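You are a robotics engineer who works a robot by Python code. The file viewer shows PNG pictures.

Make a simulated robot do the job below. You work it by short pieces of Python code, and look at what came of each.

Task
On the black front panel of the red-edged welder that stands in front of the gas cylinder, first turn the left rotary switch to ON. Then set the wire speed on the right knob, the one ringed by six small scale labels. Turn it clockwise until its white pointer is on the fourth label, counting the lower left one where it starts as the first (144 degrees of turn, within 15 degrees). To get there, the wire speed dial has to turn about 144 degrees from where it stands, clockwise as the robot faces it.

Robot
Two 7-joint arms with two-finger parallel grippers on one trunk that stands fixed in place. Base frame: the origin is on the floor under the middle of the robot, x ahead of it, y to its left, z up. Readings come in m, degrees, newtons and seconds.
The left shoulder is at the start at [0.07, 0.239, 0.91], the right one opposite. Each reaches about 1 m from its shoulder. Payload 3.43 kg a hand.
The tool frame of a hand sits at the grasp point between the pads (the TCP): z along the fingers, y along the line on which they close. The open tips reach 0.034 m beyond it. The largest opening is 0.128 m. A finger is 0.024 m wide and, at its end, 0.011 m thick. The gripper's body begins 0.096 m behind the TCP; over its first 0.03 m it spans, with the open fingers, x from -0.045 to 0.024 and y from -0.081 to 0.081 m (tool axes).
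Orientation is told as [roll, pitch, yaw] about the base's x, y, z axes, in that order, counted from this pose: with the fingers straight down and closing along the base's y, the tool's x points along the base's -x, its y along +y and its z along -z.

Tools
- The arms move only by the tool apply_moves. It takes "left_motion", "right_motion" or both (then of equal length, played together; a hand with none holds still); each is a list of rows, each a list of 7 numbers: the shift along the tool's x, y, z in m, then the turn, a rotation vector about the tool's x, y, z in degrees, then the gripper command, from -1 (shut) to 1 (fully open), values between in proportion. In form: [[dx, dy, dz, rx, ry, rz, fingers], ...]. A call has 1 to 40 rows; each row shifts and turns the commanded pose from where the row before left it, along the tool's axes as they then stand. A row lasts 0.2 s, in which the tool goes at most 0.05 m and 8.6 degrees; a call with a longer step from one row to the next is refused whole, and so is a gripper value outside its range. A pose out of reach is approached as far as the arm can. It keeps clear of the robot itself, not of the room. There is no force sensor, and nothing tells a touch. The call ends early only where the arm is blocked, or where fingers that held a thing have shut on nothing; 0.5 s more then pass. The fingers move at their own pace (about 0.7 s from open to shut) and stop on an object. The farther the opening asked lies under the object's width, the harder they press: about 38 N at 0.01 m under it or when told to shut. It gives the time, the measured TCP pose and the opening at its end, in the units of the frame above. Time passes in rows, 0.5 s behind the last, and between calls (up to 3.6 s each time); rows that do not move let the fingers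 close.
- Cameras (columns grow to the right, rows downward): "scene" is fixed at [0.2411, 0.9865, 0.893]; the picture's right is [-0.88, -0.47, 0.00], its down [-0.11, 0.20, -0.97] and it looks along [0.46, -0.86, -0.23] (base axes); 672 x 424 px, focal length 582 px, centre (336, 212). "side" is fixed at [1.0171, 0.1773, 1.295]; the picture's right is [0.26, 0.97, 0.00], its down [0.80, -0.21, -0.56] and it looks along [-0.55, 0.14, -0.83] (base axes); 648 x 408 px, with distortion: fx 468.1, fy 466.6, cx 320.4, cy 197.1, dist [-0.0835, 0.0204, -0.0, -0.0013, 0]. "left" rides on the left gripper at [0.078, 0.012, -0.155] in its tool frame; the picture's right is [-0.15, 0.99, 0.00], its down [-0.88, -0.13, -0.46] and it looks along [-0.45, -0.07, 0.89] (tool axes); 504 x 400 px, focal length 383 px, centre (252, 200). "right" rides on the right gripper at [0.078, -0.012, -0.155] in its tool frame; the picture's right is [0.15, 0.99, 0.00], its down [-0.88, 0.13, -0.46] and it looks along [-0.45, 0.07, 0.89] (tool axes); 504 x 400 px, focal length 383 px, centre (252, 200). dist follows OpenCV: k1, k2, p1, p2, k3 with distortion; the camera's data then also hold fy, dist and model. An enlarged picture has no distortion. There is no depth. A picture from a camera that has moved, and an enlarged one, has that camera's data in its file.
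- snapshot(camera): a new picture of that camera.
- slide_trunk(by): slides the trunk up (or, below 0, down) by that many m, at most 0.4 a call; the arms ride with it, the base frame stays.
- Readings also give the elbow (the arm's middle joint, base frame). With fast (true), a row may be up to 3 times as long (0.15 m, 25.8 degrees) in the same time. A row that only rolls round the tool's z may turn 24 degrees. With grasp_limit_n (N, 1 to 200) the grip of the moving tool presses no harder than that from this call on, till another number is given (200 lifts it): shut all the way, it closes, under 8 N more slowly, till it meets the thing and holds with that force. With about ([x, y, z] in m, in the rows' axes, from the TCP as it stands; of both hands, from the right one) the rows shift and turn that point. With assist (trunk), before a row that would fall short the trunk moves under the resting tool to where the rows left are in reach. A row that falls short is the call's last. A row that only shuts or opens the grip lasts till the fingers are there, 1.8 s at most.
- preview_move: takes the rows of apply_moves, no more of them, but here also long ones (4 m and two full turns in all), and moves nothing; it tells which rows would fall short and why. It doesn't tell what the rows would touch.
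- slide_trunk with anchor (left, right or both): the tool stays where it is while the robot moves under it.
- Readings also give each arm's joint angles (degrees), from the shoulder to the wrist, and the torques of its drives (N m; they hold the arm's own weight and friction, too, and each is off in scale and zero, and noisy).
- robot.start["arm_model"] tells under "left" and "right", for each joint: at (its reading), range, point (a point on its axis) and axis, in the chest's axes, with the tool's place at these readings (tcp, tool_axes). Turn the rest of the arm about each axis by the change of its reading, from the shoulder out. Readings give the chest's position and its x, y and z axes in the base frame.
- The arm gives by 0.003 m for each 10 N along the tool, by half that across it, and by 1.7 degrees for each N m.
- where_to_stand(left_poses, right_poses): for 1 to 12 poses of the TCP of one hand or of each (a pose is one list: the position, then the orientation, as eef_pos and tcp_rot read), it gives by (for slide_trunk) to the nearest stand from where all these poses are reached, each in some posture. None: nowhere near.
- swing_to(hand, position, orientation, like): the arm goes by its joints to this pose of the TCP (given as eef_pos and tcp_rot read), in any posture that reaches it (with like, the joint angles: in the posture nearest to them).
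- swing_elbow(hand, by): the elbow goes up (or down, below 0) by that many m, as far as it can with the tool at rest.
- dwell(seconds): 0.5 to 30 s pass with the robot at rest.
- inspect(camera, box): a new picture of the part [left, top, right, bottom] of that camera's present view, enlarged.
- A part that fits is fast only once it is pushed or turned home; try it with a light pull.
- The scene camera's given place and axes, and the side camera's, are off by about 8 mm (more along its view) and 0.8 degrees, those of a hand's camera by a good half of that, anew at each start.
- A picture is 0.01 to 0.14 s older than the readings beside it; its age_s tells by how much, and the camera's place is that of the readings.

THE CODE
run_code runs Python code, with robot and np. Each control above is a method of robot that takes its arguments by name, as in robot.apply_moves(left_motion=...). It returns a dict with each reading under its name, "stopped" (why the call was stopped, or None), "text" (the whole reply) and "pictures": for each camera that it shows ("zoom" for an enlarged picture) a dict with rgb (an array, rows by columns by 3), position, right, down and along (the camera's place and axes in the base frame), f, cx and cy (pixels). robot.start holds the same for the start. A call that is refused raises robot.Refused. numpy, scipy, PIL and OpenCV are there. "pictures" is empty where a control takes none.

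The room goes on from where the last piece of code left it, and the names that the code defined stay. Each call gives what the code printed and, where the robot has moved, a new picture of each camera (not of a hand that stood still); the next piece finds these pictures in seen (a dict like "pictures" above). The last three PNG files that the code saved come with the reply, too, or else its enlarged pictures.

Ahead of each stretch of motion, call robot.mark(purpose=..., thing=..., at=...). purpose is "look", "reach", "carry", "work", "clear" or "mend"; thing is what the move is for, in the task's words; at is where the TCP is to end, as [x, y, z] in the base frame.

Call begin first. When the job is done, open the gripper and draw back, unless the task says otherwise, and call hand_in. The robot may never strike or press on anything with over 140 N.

Request:
begin()

```text
The code runs in /workdir/runs/start0.
time: 0.0
left_eef_pos: [0.3996, 0.5191, 0.7744]
left_tcp_rot: [0.0, 0.2, 0.0]
left_opening: 0.1278
left_joint angles: [2.7, 93.7, 11.9, 121.2, 100.8, -100.4, 32.5]
left_joint torques: [6.93, 23.48, 8.75, -2.15, 0.12, -0.08, -0.18]
left_elbow: [0.1012, 0.6688, 0.9465]
right_eef_pos: [0.6662, 0.0898, 0.8018]
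right_tcp_rot: [-0.1, 0.1, 0.0]
right_opening: 0.128
right_joint angles: [95.0, -2.1, -75.3, 62.2, -92.4, 105.0, -115.4]
right_joint torques: [28.4, 0.56, 8.12, -0.18, -0.12, -0.04, 0.01]
right_elbow: [0.495, -0.1928, 0.9528]
trunk travel left (down, up): [-0.39, 0.55]
chest position: [0.0032, 0.0021, 0.9083]
chest axes: [[1.0, -0.0002, -0.0036], [0.0002, 1.0, -0.0024], [0.0036, 0.0024, 1.0]]
at 0 s; pictures: scene, right, left, side
```

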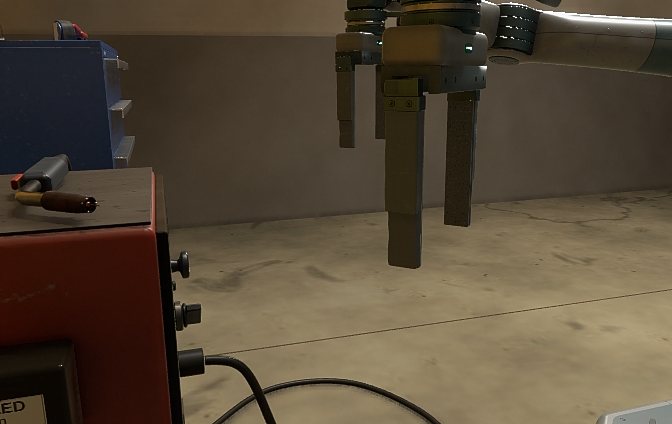

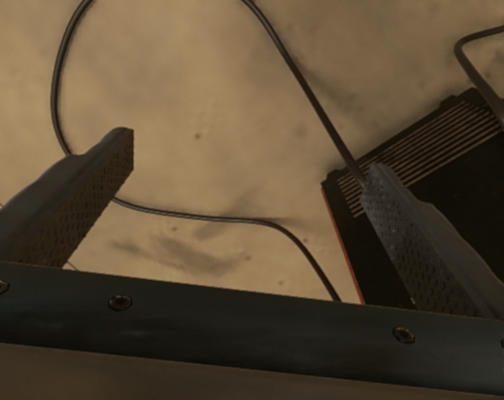

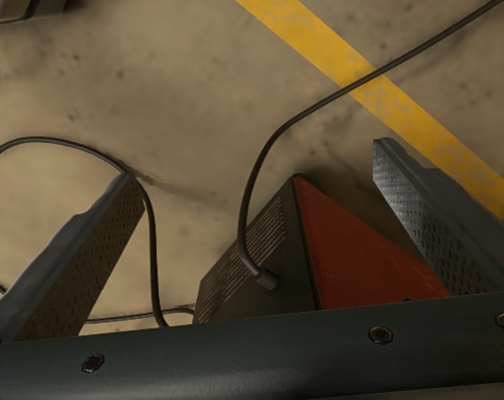

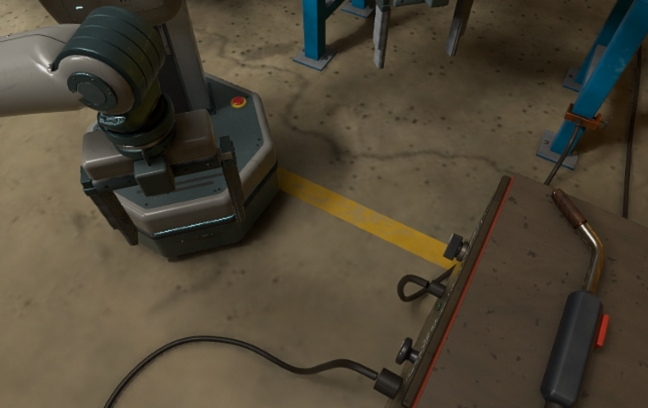

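```python
print(robot.start.keys())
print(robot.start['arm_model'])
for k,p in robot.start['pictures'].items():
    print(k,{a:b for a,b in p.items() if a!='rgb'})
from PIL import Image
a=robot.inspect(camera='scene',box=[120,220,260,400])
b=robot.inspect(camera='side',box=[360,200,520,408])
Image.fromarray(a['pictures']['zoom']['rgb']).save('a.png')
Image.fromarray(b['pictures']['zoom']['rgb']).save('b.png')
print(a['text'],b['text'])
```

```text
dict_keys(['stopped', 'text', 'time', 'left_eef_pos', 'left_tcp_rot', 'left_opening', 'left_joint angles', 'left_joint torques', 'left_elbow', 'right_eef_pos', 'right_tcp_rot', 'right_opening', 'right_joint angles', 'right_joint torques', 'right_elbow', 'trunk travel left (down, up)', 'chest position', 'chest axes', 'pictures', 'arm_model'])
{'left': {'at': [2.71, 93.73, 11.93, 121.19, 100.76, -100.43, 32.51], 'range': [[-66.0, 170.0], [-23.0, 147.0], [-147.0, 147.0], [2.0, 144.0], [-164.0, 164.0], [-115.0, 115.0], [-172.0, 172.0]], 'point': [[0.0668, 0.1611, 0.001], [0.0668, 0.2372, 0.0012], [0.0663, 0.3655, 0.0098], [0.0969, 0.6642, 0.0384], [0.2024, 0.6349, 0.0644], [0.3921, 0.5139, 0.1065], [0.3924, 0.5141, 0.0515]], 'axis': [[0.0, -1.0, -0.0024], [0.9987, -0.0001, 0.0508], [0.0033, -0.9977, -0.0674], [0.2561, 0.066, -0.9644], [-0.8287, 0.5287, -0.1838], [-0.5368, -0.8437, -0.0067], [-0.0059, -0.0041, 1.0]], 'slides': [False, False, False, False, False, False, False], 'tcp': [0.3935, 0.5149, -0.1295], 'tool_axes': [[-1.0, -0.0008, -0.0059], [-0.0008, 1.0, 0.0041], [0.0059, 0.0041, -1.0]]}, 'right': {'at': [95.04, -2.08, -75.35, 62.23, -92.37, 105.01, -115.35], 'range': [[-66.0, 170.0], [-23.0, 147.0], [-147.0, 147.0], [2.0, 144.0], [-164.0, 164.0], [-115.0, 115.0], [-172.0, 172.0]], 'point': [[0.0668, -0.1655, 0.0002], [0.0668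, -0.2416, 0.0], [0.1947, -0.237, 0.0118], [0.4912, -0.1946, 0.0474], [0.5652, -0.1144, 0.0747], [0.6596, 0.0851, 0.1353], [0.6599, 0.0854, 0.0803]], 'axis': [[0.0, -1.0, -0.0024], [0.0914, 0.0024, -0.9958], [0.9952, 0.0361, 0.0914], [-0.0793, -0.2551, 0.9637], [0.4123, 0.8718, 0.2647], [-0.9036, 0.4285, -0.0038], [0.006, 0.0038, -1.0]], 'slides': [False, False, False, False, False, False, False], 'tcp': [0.661, 0.086, -0.1007], 'tool_axes': [[-1.0, 0.0003, -0.006], [0.0003, 1.0, 0.0038], [0.006, 0.0038, -1.0]]}}
scene {'position': array([0.2411, 0.9865, 0.893 ]), 'right': array([-0.881 , -0.4732,  0.    ]), 'down': array([-0.1088,  0.2025, -0.9732]), 'along': array([ 0.4605, -0.8574, -0.2298]), 'f': 582.5, 'cx': 336.0, 'cy': 212.0, 'age_s': 0.061}
right {'position': array([0.5892, 0.0789, 0.9596]), 'right': array([-0.1445,  0.9895, -0.0015]), 'down': array([0.8816, 0.1293, 0.454 ]), 'along': array([ 0.4494,  0.0642, -0.891 ]), 'f': 383.4, 'cx': 252.0, 'cy': 200.0, 'age_s': 0.038}
left {'position': array([0.3231, 0.5304, 0.9302]), 'right': array([ 1.436e-01,  9.896e-01, -9.000e-04]), 'down': array([ 0.8819, -0.1276,  0.4538]), 'along': array([ 0.4489, -0.0659, -0.8911]), 'f': 383.4, 'cx': 252.0, 'cy': 200.0, 'age_s': 0.021}
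side {'position': array([1.0171, 0.1773, 1.295 ]), 'right': array([0.2563, 0.9666, 0.    ]), 'down': array([ 0.7978, -0.2116, -0.5645]), 'along': array([-0.5457,  0.1447, -0.8254]), 'f': 468.1, 'cx': 320.4, 'cy': 197.1, 'fy': 466.6, 'dist': array([-0.0835,  0.0204, -0.    , -0.0013,  0.    ]), 'model': 'radial', 'age_s': 0.121}
2.36 times; it has an f, cx and cy of its own 1.90 times; it has an f, cx and cy of its own
at 0 s; pictures: a.png, b.png
```

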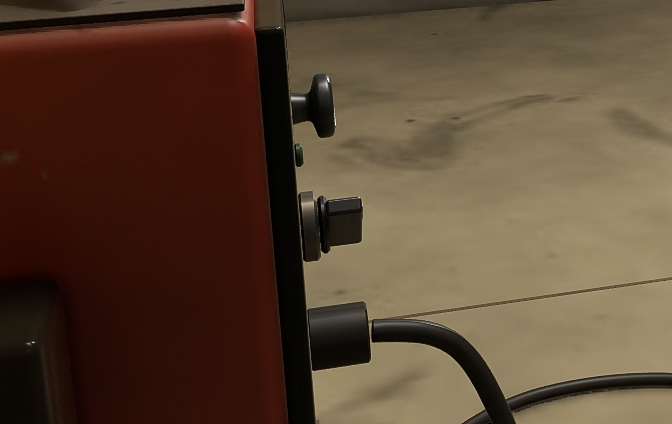

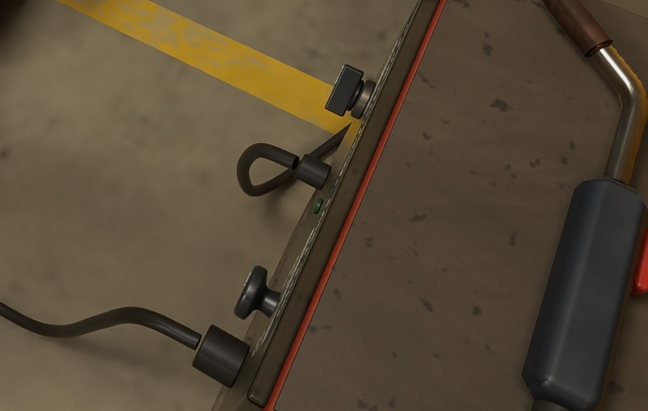

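```python
import cv2
from scipy.spatial.transform import Rotation as Rot
def ray(p,u,v):
    if 'dist' in p and p.get('dist') is not None:
        K=np.array([[p['f'],0,p['cx']],[0,p.get('fy',p['f']),p['cy']],[0,0,1.]])
        x,y=cv2.undistortPoints(np.array([[[u,v]]],float),K,np.array(p['dist'],float))[0,0]
    else:
        x=(u-p['cx'])/p['f']; y=(v-p['cy'])/p.get('fy',p['f'])
    d=np.array(p['along'])+x*np.array(p['right'])+y*np.array(p['down'])
    return np.array(p['position']),d/np.linalg.norm(d)
def tri(*rs):
    A=np.zeros((3,3));b=np.zeros(3)
    for o,d in rs:
        M=np.eye(3)-np.outer(d,d);A+=M;b+=M@o
    X=np.linalg.solve(A,b)
    return X,[round(float(np.linalg.norm(np.cross(X-o,d))),4) for o,d in rs]
def proj(p,X):
    d=np.array(X)-p['position'];z=d@p['along']
    return np.array([p['cx']+p['f']*(d@p['right'])/z,p['cy']+p.get('fy',p['f'])*(d@p['down'])/z])
def onplane(r,P,n):
    o,d=r;return o+d*((np.array(P)-o)@n)/(d@n)
A=a['pictures']['zoom'];B=b['pictures']['zoom']
print({k:v for k,v in B.items() if k!='rgb'})
print('switch',tri(ray(A,345,220),ray(B,344,90)))
print('knob',tri(ray(A,324,105),ray(B,251,292)))
print('green',tri(ray(A,299,155),ray(B,318,206)))
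print('plug',tri(ray(A,370,333),ray(B,301,166)))
S=robot.start['pictures']
print('corner',tri(ray(S['scene'],156,226),ray(S['side'],511,177)))
z1=robot.inspect(camera='scene',box=[150,240,220,340])['pictures']['zoom']
z2=robot.inspect(camera='side',box=[420,215,500,275])['pictures']['zoom']
z3=robot.inspect(camera='side',box=[370,320,450,380])['pictures']['zoom']
for i,z in enumerate([z1,z2,z3]): Image.fromarray(z['rgb']).save(f'z{i}.png')
```

```text
{'position': array([1.0171, 0.1773, 1.295 ]), 'right': array([0.2563, 0.9666, 0.    ]), 'down': array([ 0.7978, -0.2116, -0.5645]), 'along': array([-0.5457,  0.1447, -0.8254]), 'f': 890.9, 'cx': 89.6, 'cy': -5.6, 'age_s': 0.121}
switch (array([0.71386603, 0.48354222, 0.60729808]), [0.004, 0.004])
knob (array([0.85618017, 0.34362666, 0.60675436]), [0.004, 0.004])
green (array([0.80571312, 0.4201709 , 0.60621522]), [0.004, 0.004])
plug (array([0.73708458, 0.44876101, 0.52050486]), [0.0073, 0.0073])
corner (array([0.68613556, 0.55953036, 0.73947475]), [0.0026, 0.0026])
at 0 s; pictures: z0.png, z1.png, z2.png
```

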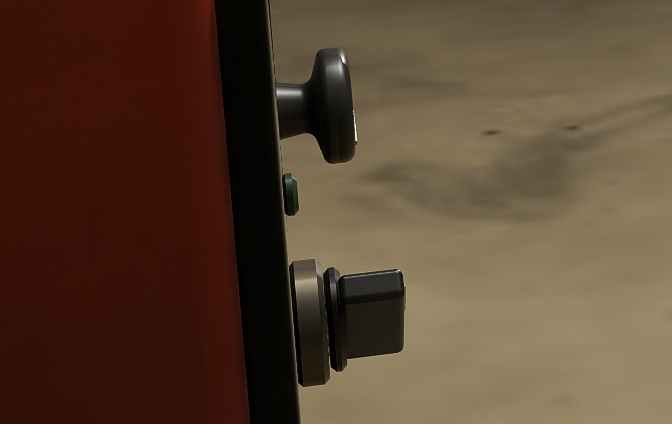

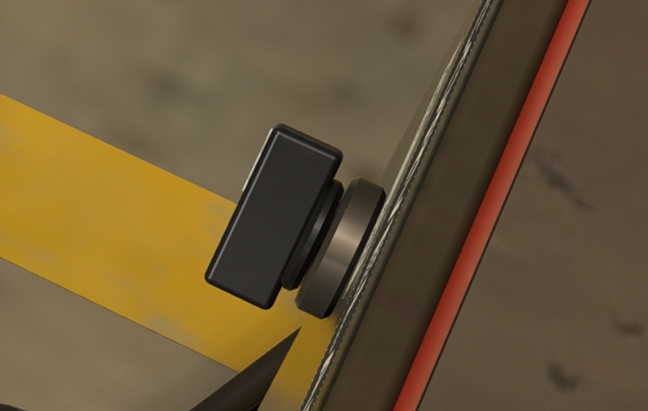

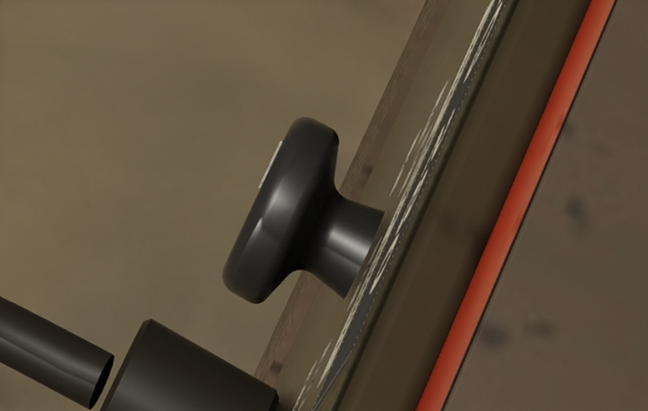

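```python
R0=np.diag([-1.,1,-1])
def Rof(rpy): return Rot.from_euler('xyz',rpy,degrees=True).as_matrix()@R0
def rpyof(R): return Rot.from_matrix(R@R0.T).as_euler('xyz',degrees=True)
up=np.array([0,0,1.])
# panel heading from the top red edge in the side view
p1=onplane(ray(B,441,2),[0,0,.74],up);p2=onplane(ray(B,270,405),[0,0,.74],up)
print(p1,p2,np.degrees(np.arctan2(*(p2-p1)[[1,0]])))
def frame(az,roll):
    # roll: 0 = hand camera on top, + = clockwise as the robot faces the panel
    z=np.array([np.cos(np.radians(az)),np.sin(np.radians(az)),0]);x=up;y=np.cross(z,x)
    return np.c_[x,y,z]@Rot.from_euler('z',roll,degrees=True).as_matrix()
def rows_from(p,R,poses):
    rows=[]
    for q,Q,g in poses:
        rows.append([*map(float,R.T@(q-p)),*map(float,Rot.from_matrix(R.T@Q).as_rotvec(degrees=True)),float(g)]);p,R=q,Q
    return rows
def seg(p,R,q,Q,g0,g1,n,ease=True):
    rv=Rot.from_matrix(R.T@Q).as_rotvec();out=[]
    for i in range(1,n+1):
        t=i/n;s=(0.5*t+0.5*(3*t*t-2*t**3)) if ease else t
        out.append((p+(q-p)*s,R@Rot.from_rotvec(rv*s).as_matrix(),g0+(g1-g0)*t))
    return out
AM=robot.start['arm_model']
def fk(hand,q,st):
    m=AM[hand];R=np.eye(3);t=np.zeros(3);pts=[]
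    for i in range(7):
        P=np.array(m['point'][i]);ax=np.array(m['axis'][i]);ax/=np.linalg.norm(ax)
        pts.append(R@P+t)
        Ri=Rot.from_rotvec(ax*np.radians(q[i]-m['at'][i])).as_matrix()
        t=R@(P-Ri@P)+t;R=R@Ri
    C=np.array(st['chest axes']).T;c=np.array(st['chest position'])
    return C@(R@np.array(m['tcp'])+t)+c, C@R@np.array(m['tool_axes']).T,[C@x+c for x in pts]
def track(hand,q,poses,st):
    q=np.array(q,float);out=[]
    for P,Q,_ in poses:
        for it in range(8):
            p,R,_p=fk(hand,q,st);e=np.r_[P-p,0.3*Rot.from_matrix(Q@R.T).as_rotvec()]
            J=np.zeros((6,7))
            for j in range(7):
                qq=q.copy();qq[j]+=0.1;p2,R2,_p=fk(hand,qq,st);J[:,j]=np.r_[p2-p,0.3*Rot.from_matrix(R2@R.T).as_rotvec()]/0.1
            q+=np.linalg.pinv(J)@e
        out.append(q.copy())
    return out
np.set_printoptions(precision=4,suppress=True,linewidth=150)
st=robot.start
print(fk('left',st['left_joint angles'],st)[:2])
az=44.5;nz=frame(az,0)[:,2]
SW=np.array([0.714,0.4835,0.607]);KN=np.array([0.856,0.3436,0.607])
p=np.array(st['left_eef_pos']);R=Rof(st['left_tcp_rot'])
keys=[(SW-0.10*nz,frame(az,-90),16),(SW,frame(az,-90),3),(SW,frame(az,0),6),(SW-.08*nz,frame(az,0),2),(KN-.08*nz,frame(az,-90),8),(KN,frame(az,-90),2),(KN,frame(az,54),8)]
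q=st['left_joint angles'];pp,RR=p,R
for P,Q,n in keys:
    q=track('left',q,seg(pp,RR,P,Q,1,1,n),st)[-1];pp,RR=P,Q
    print(q.round(0),fk('left',q,st)[2][3],fk('left',q,st)[2][5])
print(robot.preview_move(left_motion=rows_from(p,R,[(P,Q,1) for P,Q,n in keys]))['text'])
```

```text
[0.72442948 0.52769714 0.74      ] [0.95262614 0.30148641 0.74      ] -44.74959622186044
(array([0.3962, 0.5163, 0.7758]), array([[-1.    , -0.0001,  0.0017],
       [-0.0002,  1.    ,  0.0004],
       [-0.0017,  0.0004, -1.    ]]))
[ -83.  164.   14.  109.   31. -108.   82.] [0.4853 0.3475 0.93  ] [0.4743 0.248  0.6069]
[-82. 161.  10.  95.  26. -93.  77.] [0.477  0.3749 0.9332] [0.5457 0.3181 0.6069]
[-82. 181. -13.  95.  43. -79.   8.] [0.499  0.2423 0.9333] [0.5456 0.3181 0.607 ]
[-81. 185.  -9. 106.  48. -88.  12.] [0.4972 0.2041 0.9401] [0.4886 0.262  0.607 ]
[-87. 181.  18.  76.  43. -90.  65.] [0.4994 0.2237 0.9016] [0.6306 0.1221 0.607 ]
[-90. 177.  16.  62.  41. -80.  60.] [0.4985 0.2494 0.8781] [0.6877 0.1782 0.607 ]
[-89. 191. -10.  62.  62. -67. -73.] [0.4926 0.1654 0.883 ] [0.6877 0.1782 0.6071]
left hand would fall short: row 1, 2, 3, 4, 5, 6, 7 (row 1: joint 1, 2 at its end (1 is at the shoulder); short by 0.088 m and 28.0 degrees; another posture of the arm reaches the last pose; with assist the robot looks for a place from which the rows are in reach)
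at 0 s; pictures: scene, side
```

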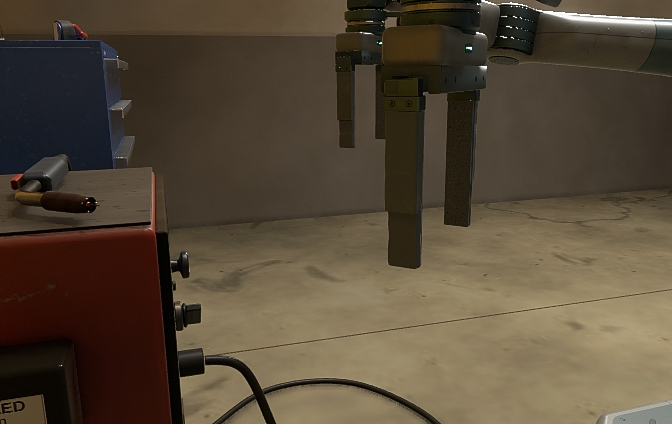

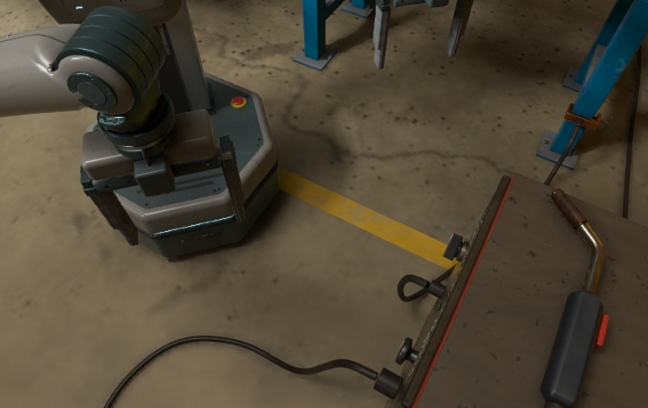

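```python
from scipy.optimize import least_squares
az=45.2;nz=frame(az,0)[:,2]
def ik(hand,P,Q,q0,st,w=1e-5):
    rg=np.array(AM[hand]['range'])
    q0=np.clip(q0,rg[:,0]+1,rg[:,1]-1)
    def f(q):
        p,R,_=fk(hand,q,st)
        return np.r_[P-p,0.3*Rot.from_matrix(Q@R.T).as_rotvec(),w*(q-q0)]
    r=least_squares(f,q0,bounds=(rg[:,0],rg[:,1]),max_nfev=60)
    return r.x,np.linalg.norm(r.fun[:6])
rng=np.random.default_rng(0)
for hand,name,P,Q in [('left','pre',SW-0.10*nz,frame(az,-90)),('left','kn',KN,frame(az,-72)),('right','sw',SW,frame(az,-90))]:
    rg=np.array(AM[hand]['range']);sol=[]
    for i in range(25):
        q,e=ik(hand,P,Q,rng.uniform(rg[:,0],rg[:,1]),st)
        if e<0.002: sol.append(q)
    print(hand,name)
    for q in sorted(sol,key=lambda q:q[1]): print(q.round(0),fk(hand,q,st)[2][3])
ps=[[*map(float,P),*map(float,rpyof(Q))] for P,Q,n in keys]
print(robot.where_to_stand(left_poses=ps)['text'])
print(robot.where_to_stand(right_poses=ps)['text'])
```

```text
left pre
[ 13. -23.  26. 108. -64. -23. -56.] [0.1905 0.0849 0.5263]
[  8.  -8.   8. 108. 113.  41. 140.] [0.1642 0.187  0.4927]
[  8.   7.  -6. 108. -64. -58. -30.] [0.1624 0.2915 0.4923]
[ 10.  16. -16. 108. -61. -68. -24.] [0.1724 0.3521 0.5069]
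[  38.   44.  -68.  108.  -37. -104.    5.] [0.2819 0.5165 0.6579]
[  66.   45. -107.  108.  -17. -115.   28.] [0.3616 0.5205 0.7655]
left kn
[  43.  -23.   38.   62. -130.  -27.  -18.] [0.3635 0.0904 0.6324]
[  43.  -23.   38.   62. -130.  -27.  -18.] [0.3635 0.0904 0.6324]
[  43.  -23.   38.   62. -130.  -27.  -18.] [0.3635 0.0904 0.6324]
[ 86. -21. 147.  62.  81. -53.  57.] [0.4735 0.1013 0.8561]
[ 39. -17.  23.  62.  70.  34. 154.] [0.3552 0.1262 0.6078]
[ 38. -14.  17.  62.  76.  38. 152.] [0.3532 0.1423 0.6004]
[ 43.  11. -36.  62. -58. -70. -22.] [0.376  0.3025 0.6137]
[ 46.  15. -47.  62. 131.  75. 162.] [0.388  0.3268 0.6332]
[  82.   15. -132.   62.   15.  -89.   24.] [0.482  0.3289 0.8259]
[ 47.  16. -50.  62. 133.  77. 163.] [0.3914 0.3323 0.639 ]
[  79.   17. -124.   62.    9.  -90.   20.] [0.4757 0.3413 0.8102]
[ 51.  19. -61.  62. -40. -81. -12.] [0.4037 0.3485 0.661 ]
[ 52.  19. -64.  62. -37. -82. -11.] [0.4074 0.3523 0.6678]
[ 54.  20. -69.  62. -34. -83.  -9.] [0.4131 0.3572 0.6784]
right sw
solution.py:74: UserWarning: Gimbal lock detected. Setting third angle to zero since it is not possible to uniquely determine all angles.
by: -0.1
by: None
at 0 s; pictures: scene, side
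```

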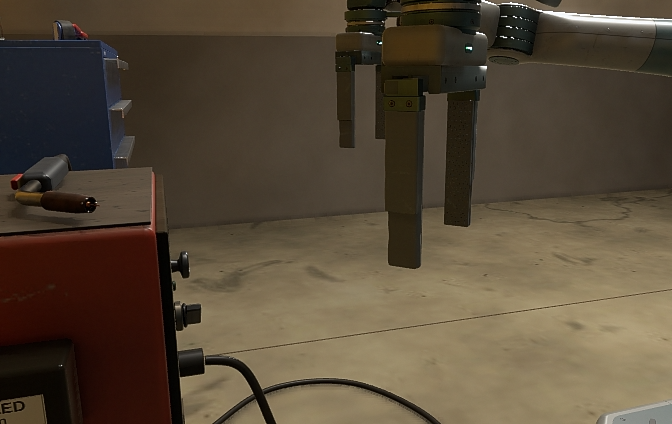

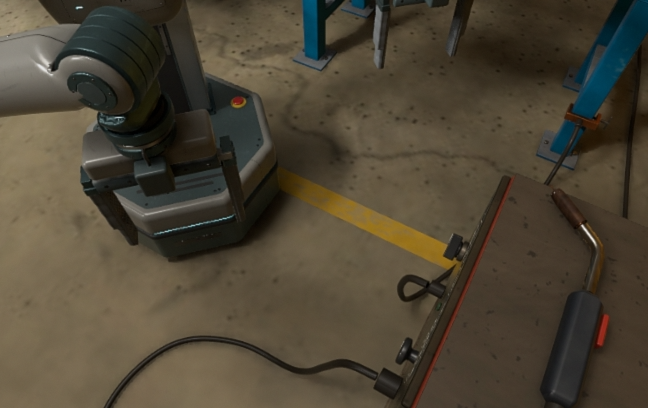

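```python
q0=np.array(st['left_joint angles'])
PRE=SW-0.11*nz
for guess in ([10,16,-16,108,-61,-68,-24],[15,28,-30,108,-55,-80,-15],[25,38,-50,108,-45,-95,-5]):
    q1,e=ik('left',PRE,frame(az,-90),np.array(guess,float),st)
    print(q1.round(0),e)
    for t in np.linspace(0,1,9):
        p_,R_,pts=fk('left',q0+(q1-q0)*t,st)
        print('  ',p_,R_[:,2].round(2),'to panel',round((SW-p_)@nz,3),'elbow',pts[3])
print(PRE,rpyof(frame(az,-90)))
```

```text
[  9.  16. -16. 109. -61. -69. -25.] 5.314545300045034e-08
   [0.3962 0.5163 0.7758] [ 0.  0. -1.] to panel 0.201 elbow [0.1004 0.6664 0.9445]
   [0.4499 0.5551 0.7177] [ 0.19  0.09 -0.98] to panel 0.135 elbow [0.1048 0.6658 0.8704]
   [0.4965 0.5836 0.6657] [ 0.34  0.21 -0.92] to panel 0.082 elbow [0.1111 0.6524 0.7977]
   [0.5357 0.5982 0.622 ] [ 0.46  0.33 -0.82] to panel 0.044 elbow [0.119  0.6263 0.7286]
   [0.5681 0.5961 0.5889] [ 0.55  0.46 -0.7 ] to panel 0.023 elbow [0.1282 0.5885 0.6652]
   [0.5943 0.5757 0.5689] [ 0.61  0.56 -0.55] to panel 0.019 elbow [0.1382 0.5401 0.6096]
   [0.6149 0.5364 0.5643] [ 0.66  0.64 -0.39] to panel 0.032 elbow [0.1484 0.4826 0.5633]
   [0.6294 0.4789 0.5768] [ 0.69  0.69 -0.2 ] to panel 0.063 elbow [0.1582 0.4177 0.5279]
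   [0.6365 0.4054 0.607 ] [ 0.7   0.71 -0.  ] to panel 0.11 elbow [0.1671 0.3474 0.5043]
[ 14.  27. -30. 109. -56. -82. -16.] 8.401529940418225e-08
   [0.3962 0.5163 0.7758] [ 0.  0. -1.] to panel 0.201 elbow [0.1004 0.6664 0.9445]
   [0.4393 0.5602 0.7174] [ 0.14  0.12 -0.98] to panel 0.139 elbow [0.1047 0.6666 0.8805]
   [0.4772 0.5923 0.6641] [ 0.25  0.26 -0.93] to panel 0.09 elbow [0.1119 0.6571 0.8175]
   [0.5113 0.6091 0.6188] [ 0.34  0.39 -0.85] to panel 0.054 elbow [0.1218 0.6379 0.757 ]
   [0.5432 0.6079 0.5845] [ 0.42  0.52 -0.74] to panel 0.032 elbow [0.134  0.6097 0.7005]
   [0.5734 0.587  0.5644] [ 0.51  0.62 -0.6 ] to panel 0.026 elbow [0.148  0.5729 0.6494]
   [0.6011 0.5456 0.5606] [ 0.58  0.69 -0.43] to panel 0.035 elbow [0.1632 0.5285 0.6049]
   [0.6237 0.4844 0.5747] [ 0.66  0.72 -0.22] to panel 0.063 elbow [0.1788 0.4776 0.5681]
   [0.6365 0.4054 0.607 ] [ 0.7   0.71 -0.  ] to panel 0.11 elbow [0.194  0.4213 0.5397]
[ 25.  38. -50. 109. -47. -96.  -5.] 4.978096298072903e-08
   [0.3962 0.5163 0.7758] [ 0.  0. -1.] to panel 0.201 elbow [0.1004 0.6664 0.9445]
   [0.4275 0.564  0.7172] [ 0.08  0.14 -0.99] to panel 0.145 elbow [0.1046 0.6672 0.8902]
   [0.4557 0.5985 0.6632] [ 0.15  0.3  -0.94] to panel 0.1 elbow [0.1136 0.6607 0.8368]
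   [0.4839 0.6167 0.6174] [ 0.21  0.44 -0.87] to panel 0.068 elbow [0.1271 0.647  0.7856]
   [0.5147 0.6164 0.5833] [ 0.28  0.58 -0.77] to panel 0.046 elbow [0.1446 0.6264 0.7378]
   [0.5487 0.5957 0.5637] [ 0.38  0.68 -0.62] to panel 0.037 elbow [0.1655 0.5993 0.6945]
   [0.584  0.5533 0.5608] [ 0.49  0.75 -0.45] to panel 0.042 elbow [0.1889 0.5664 0.6567]
   [0.6157 0.4893 0.5755] [ 0.61  0.76 -0.24] to panel 0.065 elbow [0.214  0.5281 0.625 ]
   [0.6365 0.4054 0.607 ] [ 0.7   0.71 -0.  ] to panel 0.11 elbow [0.2397 0.4854 0.6001]
[0.6365 0.4054 0.607 ] [ 90.    0.  -44.8]
at 0 s; pictures: none, as the robot has not moved
```

```python
rt=frame(az,0)[:,1]
PANEL=SW+0.028*nz
handpts=np.array([[sx*0.012,sy*0.078,z] for sx in(-1,1) for sy in (-1,1) for z in (0.034,-0.09)]+[[0.1,0,-0.15]])
def clear(p_,R_):
    W=p_+handpts@R_.T
    d=(PANEL-W)@nz; l=-0.085-(W-PANEL)@rt
    return np.min(np.hypot(np.maximum(d,0),np.maximum(l,0))), np.min(np.linalg.norm(W-SW,axis=1))
for back in (0.15,0.18):
  for guess in ([10,16,-16,108,-61,-68,-24],[10,28,-30,108,-55,-80,-15]):
    q1,e=ik('left',SW-back*nz,frame(az,-90),np.array(guess,float),st)
    print(back,q1.round(0),e)
    for t in np.linspace(0,1,9):
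        p_,R_,pts=fk('left',q0+(q1-q0)*t,st)
        print('  ',p_,np.round(clear(p_,R_),3),'elbow',pts[3])
# cable near the switch
L=S['left']
print(tri(ray(L,266,280),ray(B,315,172),ray(A,340,335)))
print(tri(ray(S['side'],238,102),ray(S['scene'],660,424)))
```

```text
0.15 [  6.  14. -18. 114. -65. -71. -26.] 1.8961287399565206e-07
   [0.3962 0.5163 0.7758] [0.267 0.337] elbow [0.1004 0.6664 0.9445]
   [0.4469 0.5532 0.7125] [0.217 0.261] elbow [0.1047 0.6656 0.8682]
   [0.4908 0.5777 0.6561] [0.175 0.208] elbow [0.11   0.6512 0.7933]
   [0.5277 0.587  0.6093] [0.133 0.181] elbow [0.116  0.6237 0.7222]
   [0.5578 0.579  0.575 ] [0.102 0.172] elbow [0.1225 0.5837 0.6573]
   [0.5815 0.5529 0.5559] [0.076 0.164] elbow [0.1292 0.5328 0.6005]
   [0.5986 0.5092 0.5542] [0.038 0.109] elbow [0.1358 0.4725 0.5538]
   [0.608  0.4496 0.5711] [0.078 0.079] elbow [0.1417 0.4047 0.5186]
   [0.6083 0.3771 0.607 ] [0.144 0.14 ] elbow [0.1467 0.3316 0.4961]
0.15 [ 12.  25. -31. 114. -59. -85. -19.] 2.468090052312016e-07
   [0.3962 0.5163 0.7758] [0.267 0.337] elbow [0.1004 0.6664 0.9445]
   [0.4368 0.5585 0.713 ] [0.231 0.271] elbow [0.1047 0.6665 0.878 ]
   [0.4724 0.5871 0.6562] [0.191 0.23 ] elbow [0.1112 0.656  0.8125]
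   [0.5046 0.5992 0.6086] [0.156 0.212] elbow [0.1197 0.6353 0.7496]
   [0.5344 0.5925 0.5736] [0.125 0.204] elbow [0.1299 0.6049 0.6911]
   [0.562  0.566  0.5541] [0.098 0.185] elbow [0.1414 0.5655 0.6383]
   [0.586  0.5199 0.5525] [0.048 0.123] elbow [0.1535 0.5181 0.5926]
   [0.603  0.4558 0.5702] [0.075 0.08 ] elbow [0.1658 0.4639 0.5551]
   [0.6083 0.3771 0.607 ] [0.144 0.14 ] elbow [0.1774 0.4044 0.5268]
0.18 [  4.  12. -20. 116. -67. -73. -27.] 2.9142561950575067e-07
   [0.3962 0.5163 0.7758] [0.267 0.337] elbow [0.1004 0.6664 0.9445]
   [0.4448 0.5521 0.7084] [0.218 0.263] elbow [0.1046 0.6655 0.8664]
   [0.4866 0.5738 0.6486] [0.182 0.214] elbow [0.1091 0.6503 0.7898]
   [0.5216 0.5792 0.5993] [0.143 0.191] elbow [0.1137 0.6215 0.7172]
   [0.5499 0.5668 0.564 ] [0.114 0.185] elbow [0.1182 0.5798 0.6511]
   [0.5716 0.5363 0.5455] [0.072 0.156] elbow [0.1224 0.5268 0.5937]
   [0.586  0.4891 0.546 ] [0.054 0.105] elbow [0.1261 0.4642 0.5469]
   [0.5918 0.4277 0.5666] [0.104 0.094] elbow [0.1291 0.3941 0.5122]
   [0.5872 0.3558 0.607 ] [0.174 0.166] elbow [0.1312 0.3189 0.4909]
0.18 [ 10.  23. -33. 116. -62. -87. -20.] 3.610983709282414e-07
   [0.3962 0.5163 0.7758] [0.267 0.337] elbow [0.1004 0.6664 0.9445]
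   [0.4347 0.5576 0.7095] [0.232 0.273] elbow [0.1047 0.6663 0.8763]
   [0.4684 0.584  0.6499] [0.198 0.235] elbow [0.1107 0.6553 0.8091]
   [0.4988 0.5926 0.6004] [0.165 0.22 ] elbow [0.1183 0.6335 0.7447]
   [0.527  0.5817 0.5646] [0.137 0.215] elbow [0.1272 0.6015 0.6848]
   [0.5528 0.5509 0.5457] [0.094 0.178] elbow [0.1369 0.5603 0.631 ]
   [0.5741 0.501  0.5459] [0.059 0.118] elbow [0.147  0.5108 0.5846]
   [0.5872 0.4345 0.5665] [0.101 0.093] elbow [0.1569 0.4544 0.547 ]
   [0.5872 0.3558 0.607 ] [0.174 0.166] elbow [0.1661 0.3926 0.519 ]
(array([0.7212, 0.4803, 0.4965]), [0.0432, 0.0213, 0.0378])
(array([0.1758, 0.204 , 0.4755]), [0.0218, 0.0218])
at 0 s; pictures: none, as the robot has not moved
```

```python
PRE=SW-0.18*nz
robot.mark(purpose='reach',thing='left rotary switch',at=[float(x) for x in PRE])
st=robot.swing_to(hand='left',position=[float(x) for x in PRE],orientation=[float(x) for x in rpyof(frame(az,-90))],like=[10,23,-33,116,-62,-87,-20])
print(st['text'])
```

```text
time: 5.2
left_eef_pos: [0.5882, 0.3561, 0.607]
left_tcp_rot: [89.7, 0.1, -44.9]
left_opening: 0.1278
left_joint angles: [33.9, 40.2, -69.4, 116.9, -45.0, -113.6, -0.9]
left_joint torques: [13.19, 8.24, 7.28, 4.41, -0.63, -0.06, -0.18]
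left_elbow: [0.2717, 0.497, 0.6247]
right_eef_pos: [0.6663, 0.0903, 0.8018]
right_tcp_rot: [-0.1, 0.1, 0.0]
right_opening: 0.128
right_joint angles: [95.1, -2.3, -75.4, 62.0, -92.4, 105.1, -115.4]
right_joint torques: [27.72, 0.68, 9.02, 0.34, -0.09, -0.02, -0.01]
right_elbow: [0.4935, -0.1916, 0.9582]
trunk travel left (down, up): [-0.39, 0.55]
chest position: [0.0038, 0.0018, 0.9104]
chest axes: [[1.0, 0.0, -0.0041], [0.0, 1.0, -0.0014], [0.0041, 0.0014, 1.0]]
at 5 s; pictures: scene, left, side
```

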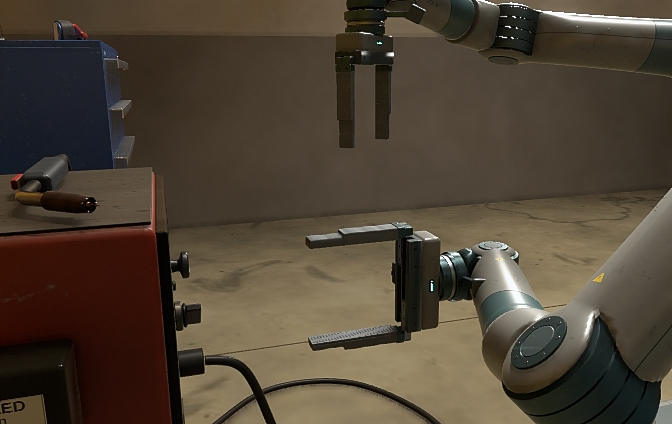

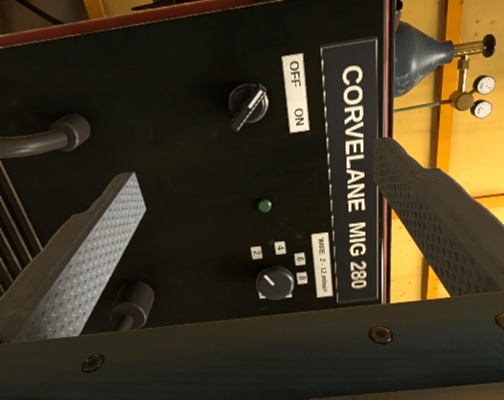

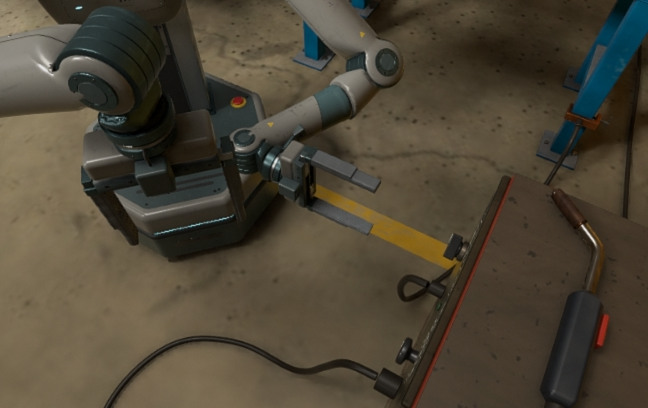

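```python
L1=seen['left'];st1=st
s1=robot.inspect(camera='left',box=[205,45,331,145])['pictures']['zoom']
k1=robot.inspect(camera='left',box=[225,225,351,325])['pictures']['zoom']
def rect(p,C,half=0.06,N=720,az_=None):
    F=frame(az if az_ is None else az_,0);r=F[:,1]
    g=(np.arange(N)+.5-N/2)/N*2*half
    X=C[None,None]+g[None,:,None]*r-g[:,None,None]*up
    d=X-p['position'];z=d@p['along']
    u=p['cx']+p['f']*(d@p['right'])/z-.5;v=p['cy']+p['f']*(d@p['down'])/z-.5
    return cv2.remap(p['rgb'],u.astype('f4'),v.astype('f4'),cv2.INTER_CUBIC)
def big(im,k=2,gam=0.7): return Image.fromarray((255*(cv2.resize(im,None,fx=k,fy=k,interpolation=cv2.INTER_CUBIC)/255.)**gam).astype('u1'))
big(s1['rgb']).save('a.png');big(k1['rgb']).save('b.png')
big(np.hstack([rect(s1,SW+0.008*-nz),rect(k1,KN-0.005*nz)]),1).save('c.png')
print({k:v for k,v in s1.items() if k!='rgb'})
```

```text
{'position': array([0.4232, 0.3016, 0.6202]), 'right': array([ 0.1078, -0.0997,  0.9892]), 'down': array([ 0.3016, -0.9448, -0.1281]), 'along': array([ 0.9473,  0.3121, -0.0718]), 'f': 1533.5, 'cx': 188.0, 'cy': 620.0, 'age_s': 0.032}
at 5 s; pictures: a.png, b.png, c.png
```

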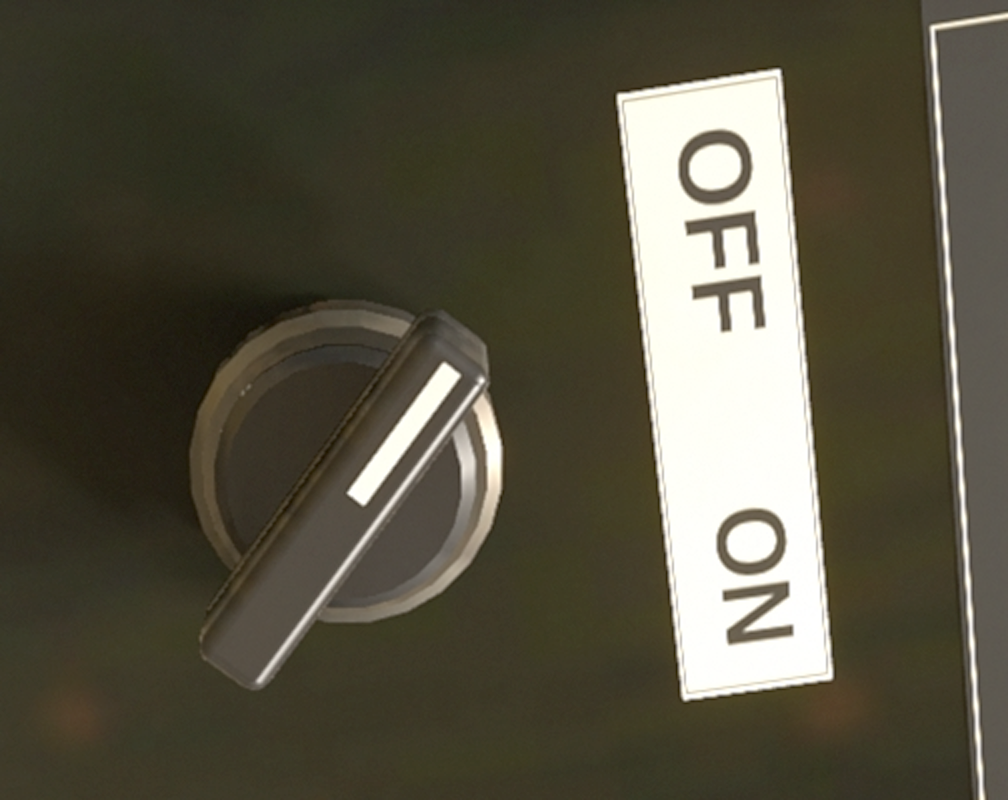

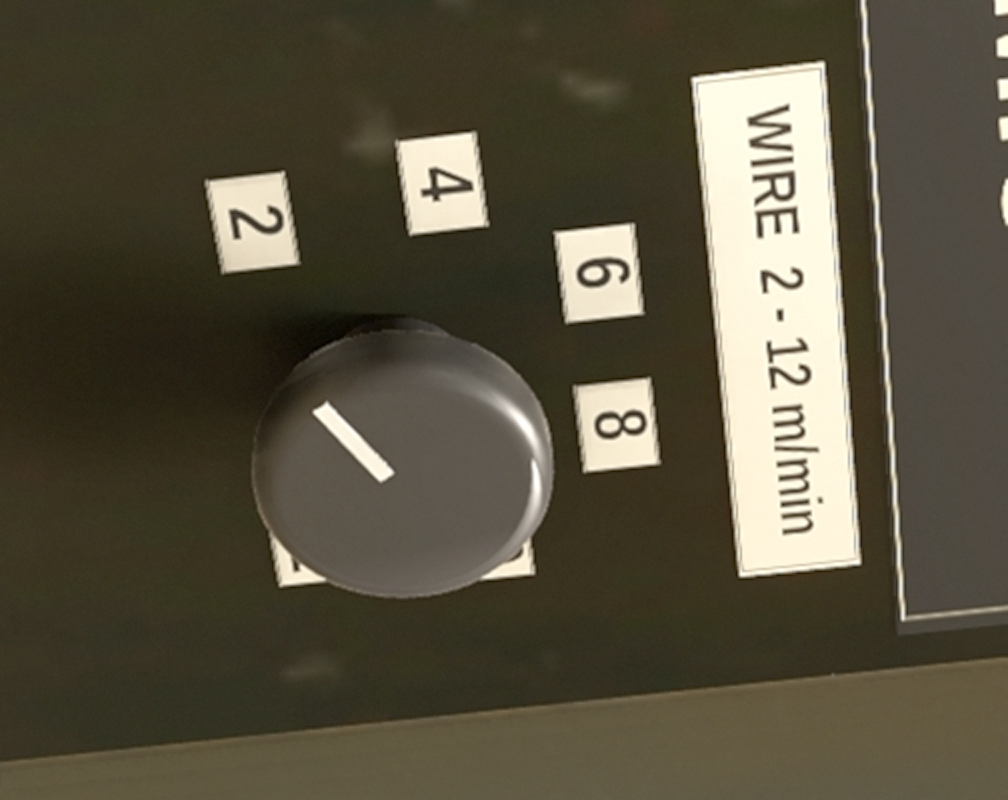

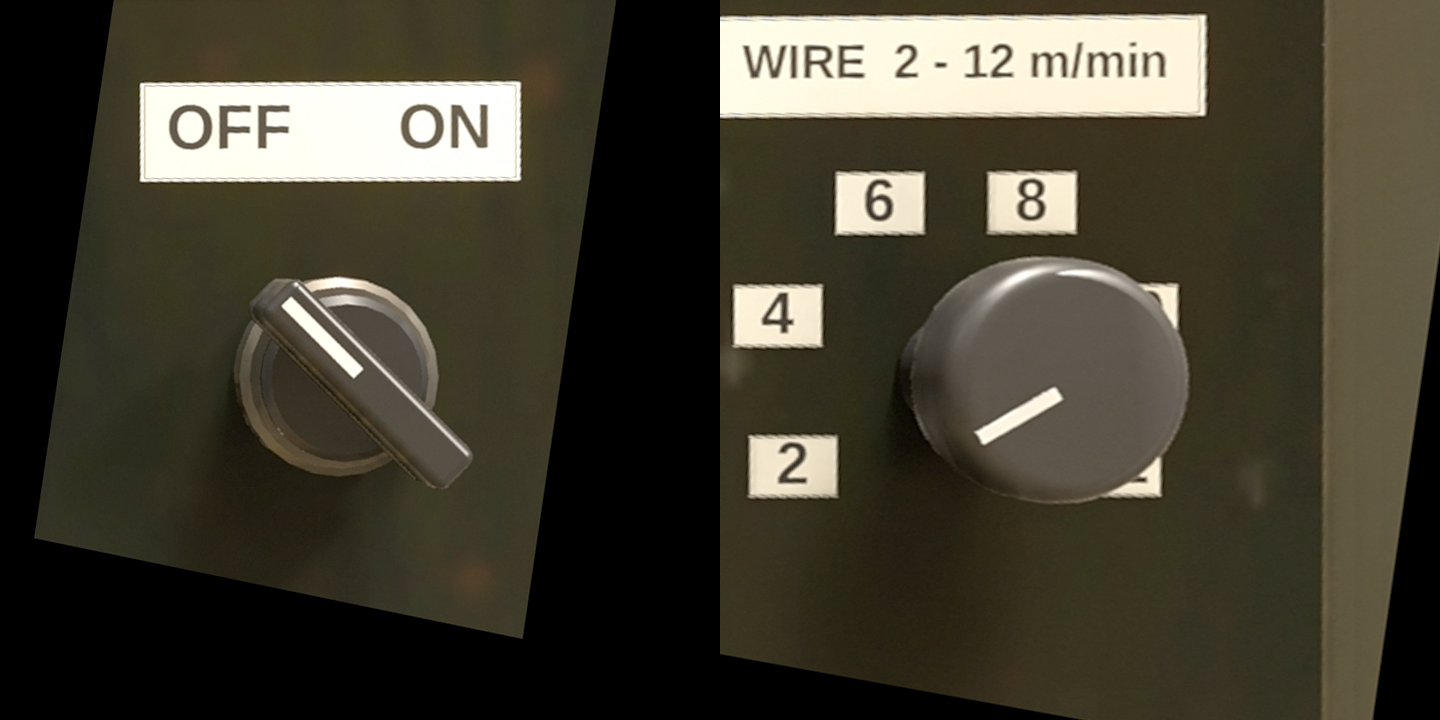

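```python
from PIL import ImageDraw
def pose(st): return np.array(st['left_eef_pos']),Rof(st['left_tcp_rot'])
def tips(st):
    p,R=pose(st);h=st['left_opening']/2
    return [p+R@np.array([sx*.012,sy*(h+t),.034]) for sy in(-1,1) for sx,t in((-1,0),(1,0),(1,.011),(-1,.011))]
def overlay(z,pts,k=2,gam=.7):
    im=big(z['rgb'],k,gam);d=ImageDraw.Draw(im)
    for i,X in enumerate(pts):
        u,v=proj(z,X)*k;d.ellipse([u-2,v-2,u+2,v+2],fill=(255,0,0));d.text((u+4,v),str(i),fill=(0,255,0))
    return im
c1=robot.inspect(camera='scene',box=[160,225,370,357])['pictures']['zoom']
c2=robot.inspect(camera='side',box=[335,170,490,268])['pictures']['zoom']
c3=robot.inspect(camera='left',box=[100,50,420,304])['pictures']['zoom']
T=tips(st)
for n,c in zip('abc',(c1,c2,c3)):
    overlay(c,T).save(n+'.png');print(np.array([proj(c,X)*2 for X in T]).round(0).tolist())
```

```text
[[921.0, 752.0], [949.0, 802.0], [950.0, 851.0], [922.0, 800.0], [909.0, 169.0], [938.0, 203.0], [937.0, 149.0], [908.0, 116.0]]
[[263.0, 525.0], [311.0, 445.0], [306.0, 470.0], [259.0, 549.0], [319.0, 203.0], [372.0, 117.0], [378.0, 85.0], [324.0, 171.0]]
[[128.0, 491.0], [89.0, 366.0], [26.0, 375.0], [68.0, 499.0], [856.0, 395.0], [855.0, 260.0], [925.0, 250.0], [922.0, 386.0]]
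at 5 s; pictures: a.png, b.png, c.png
```

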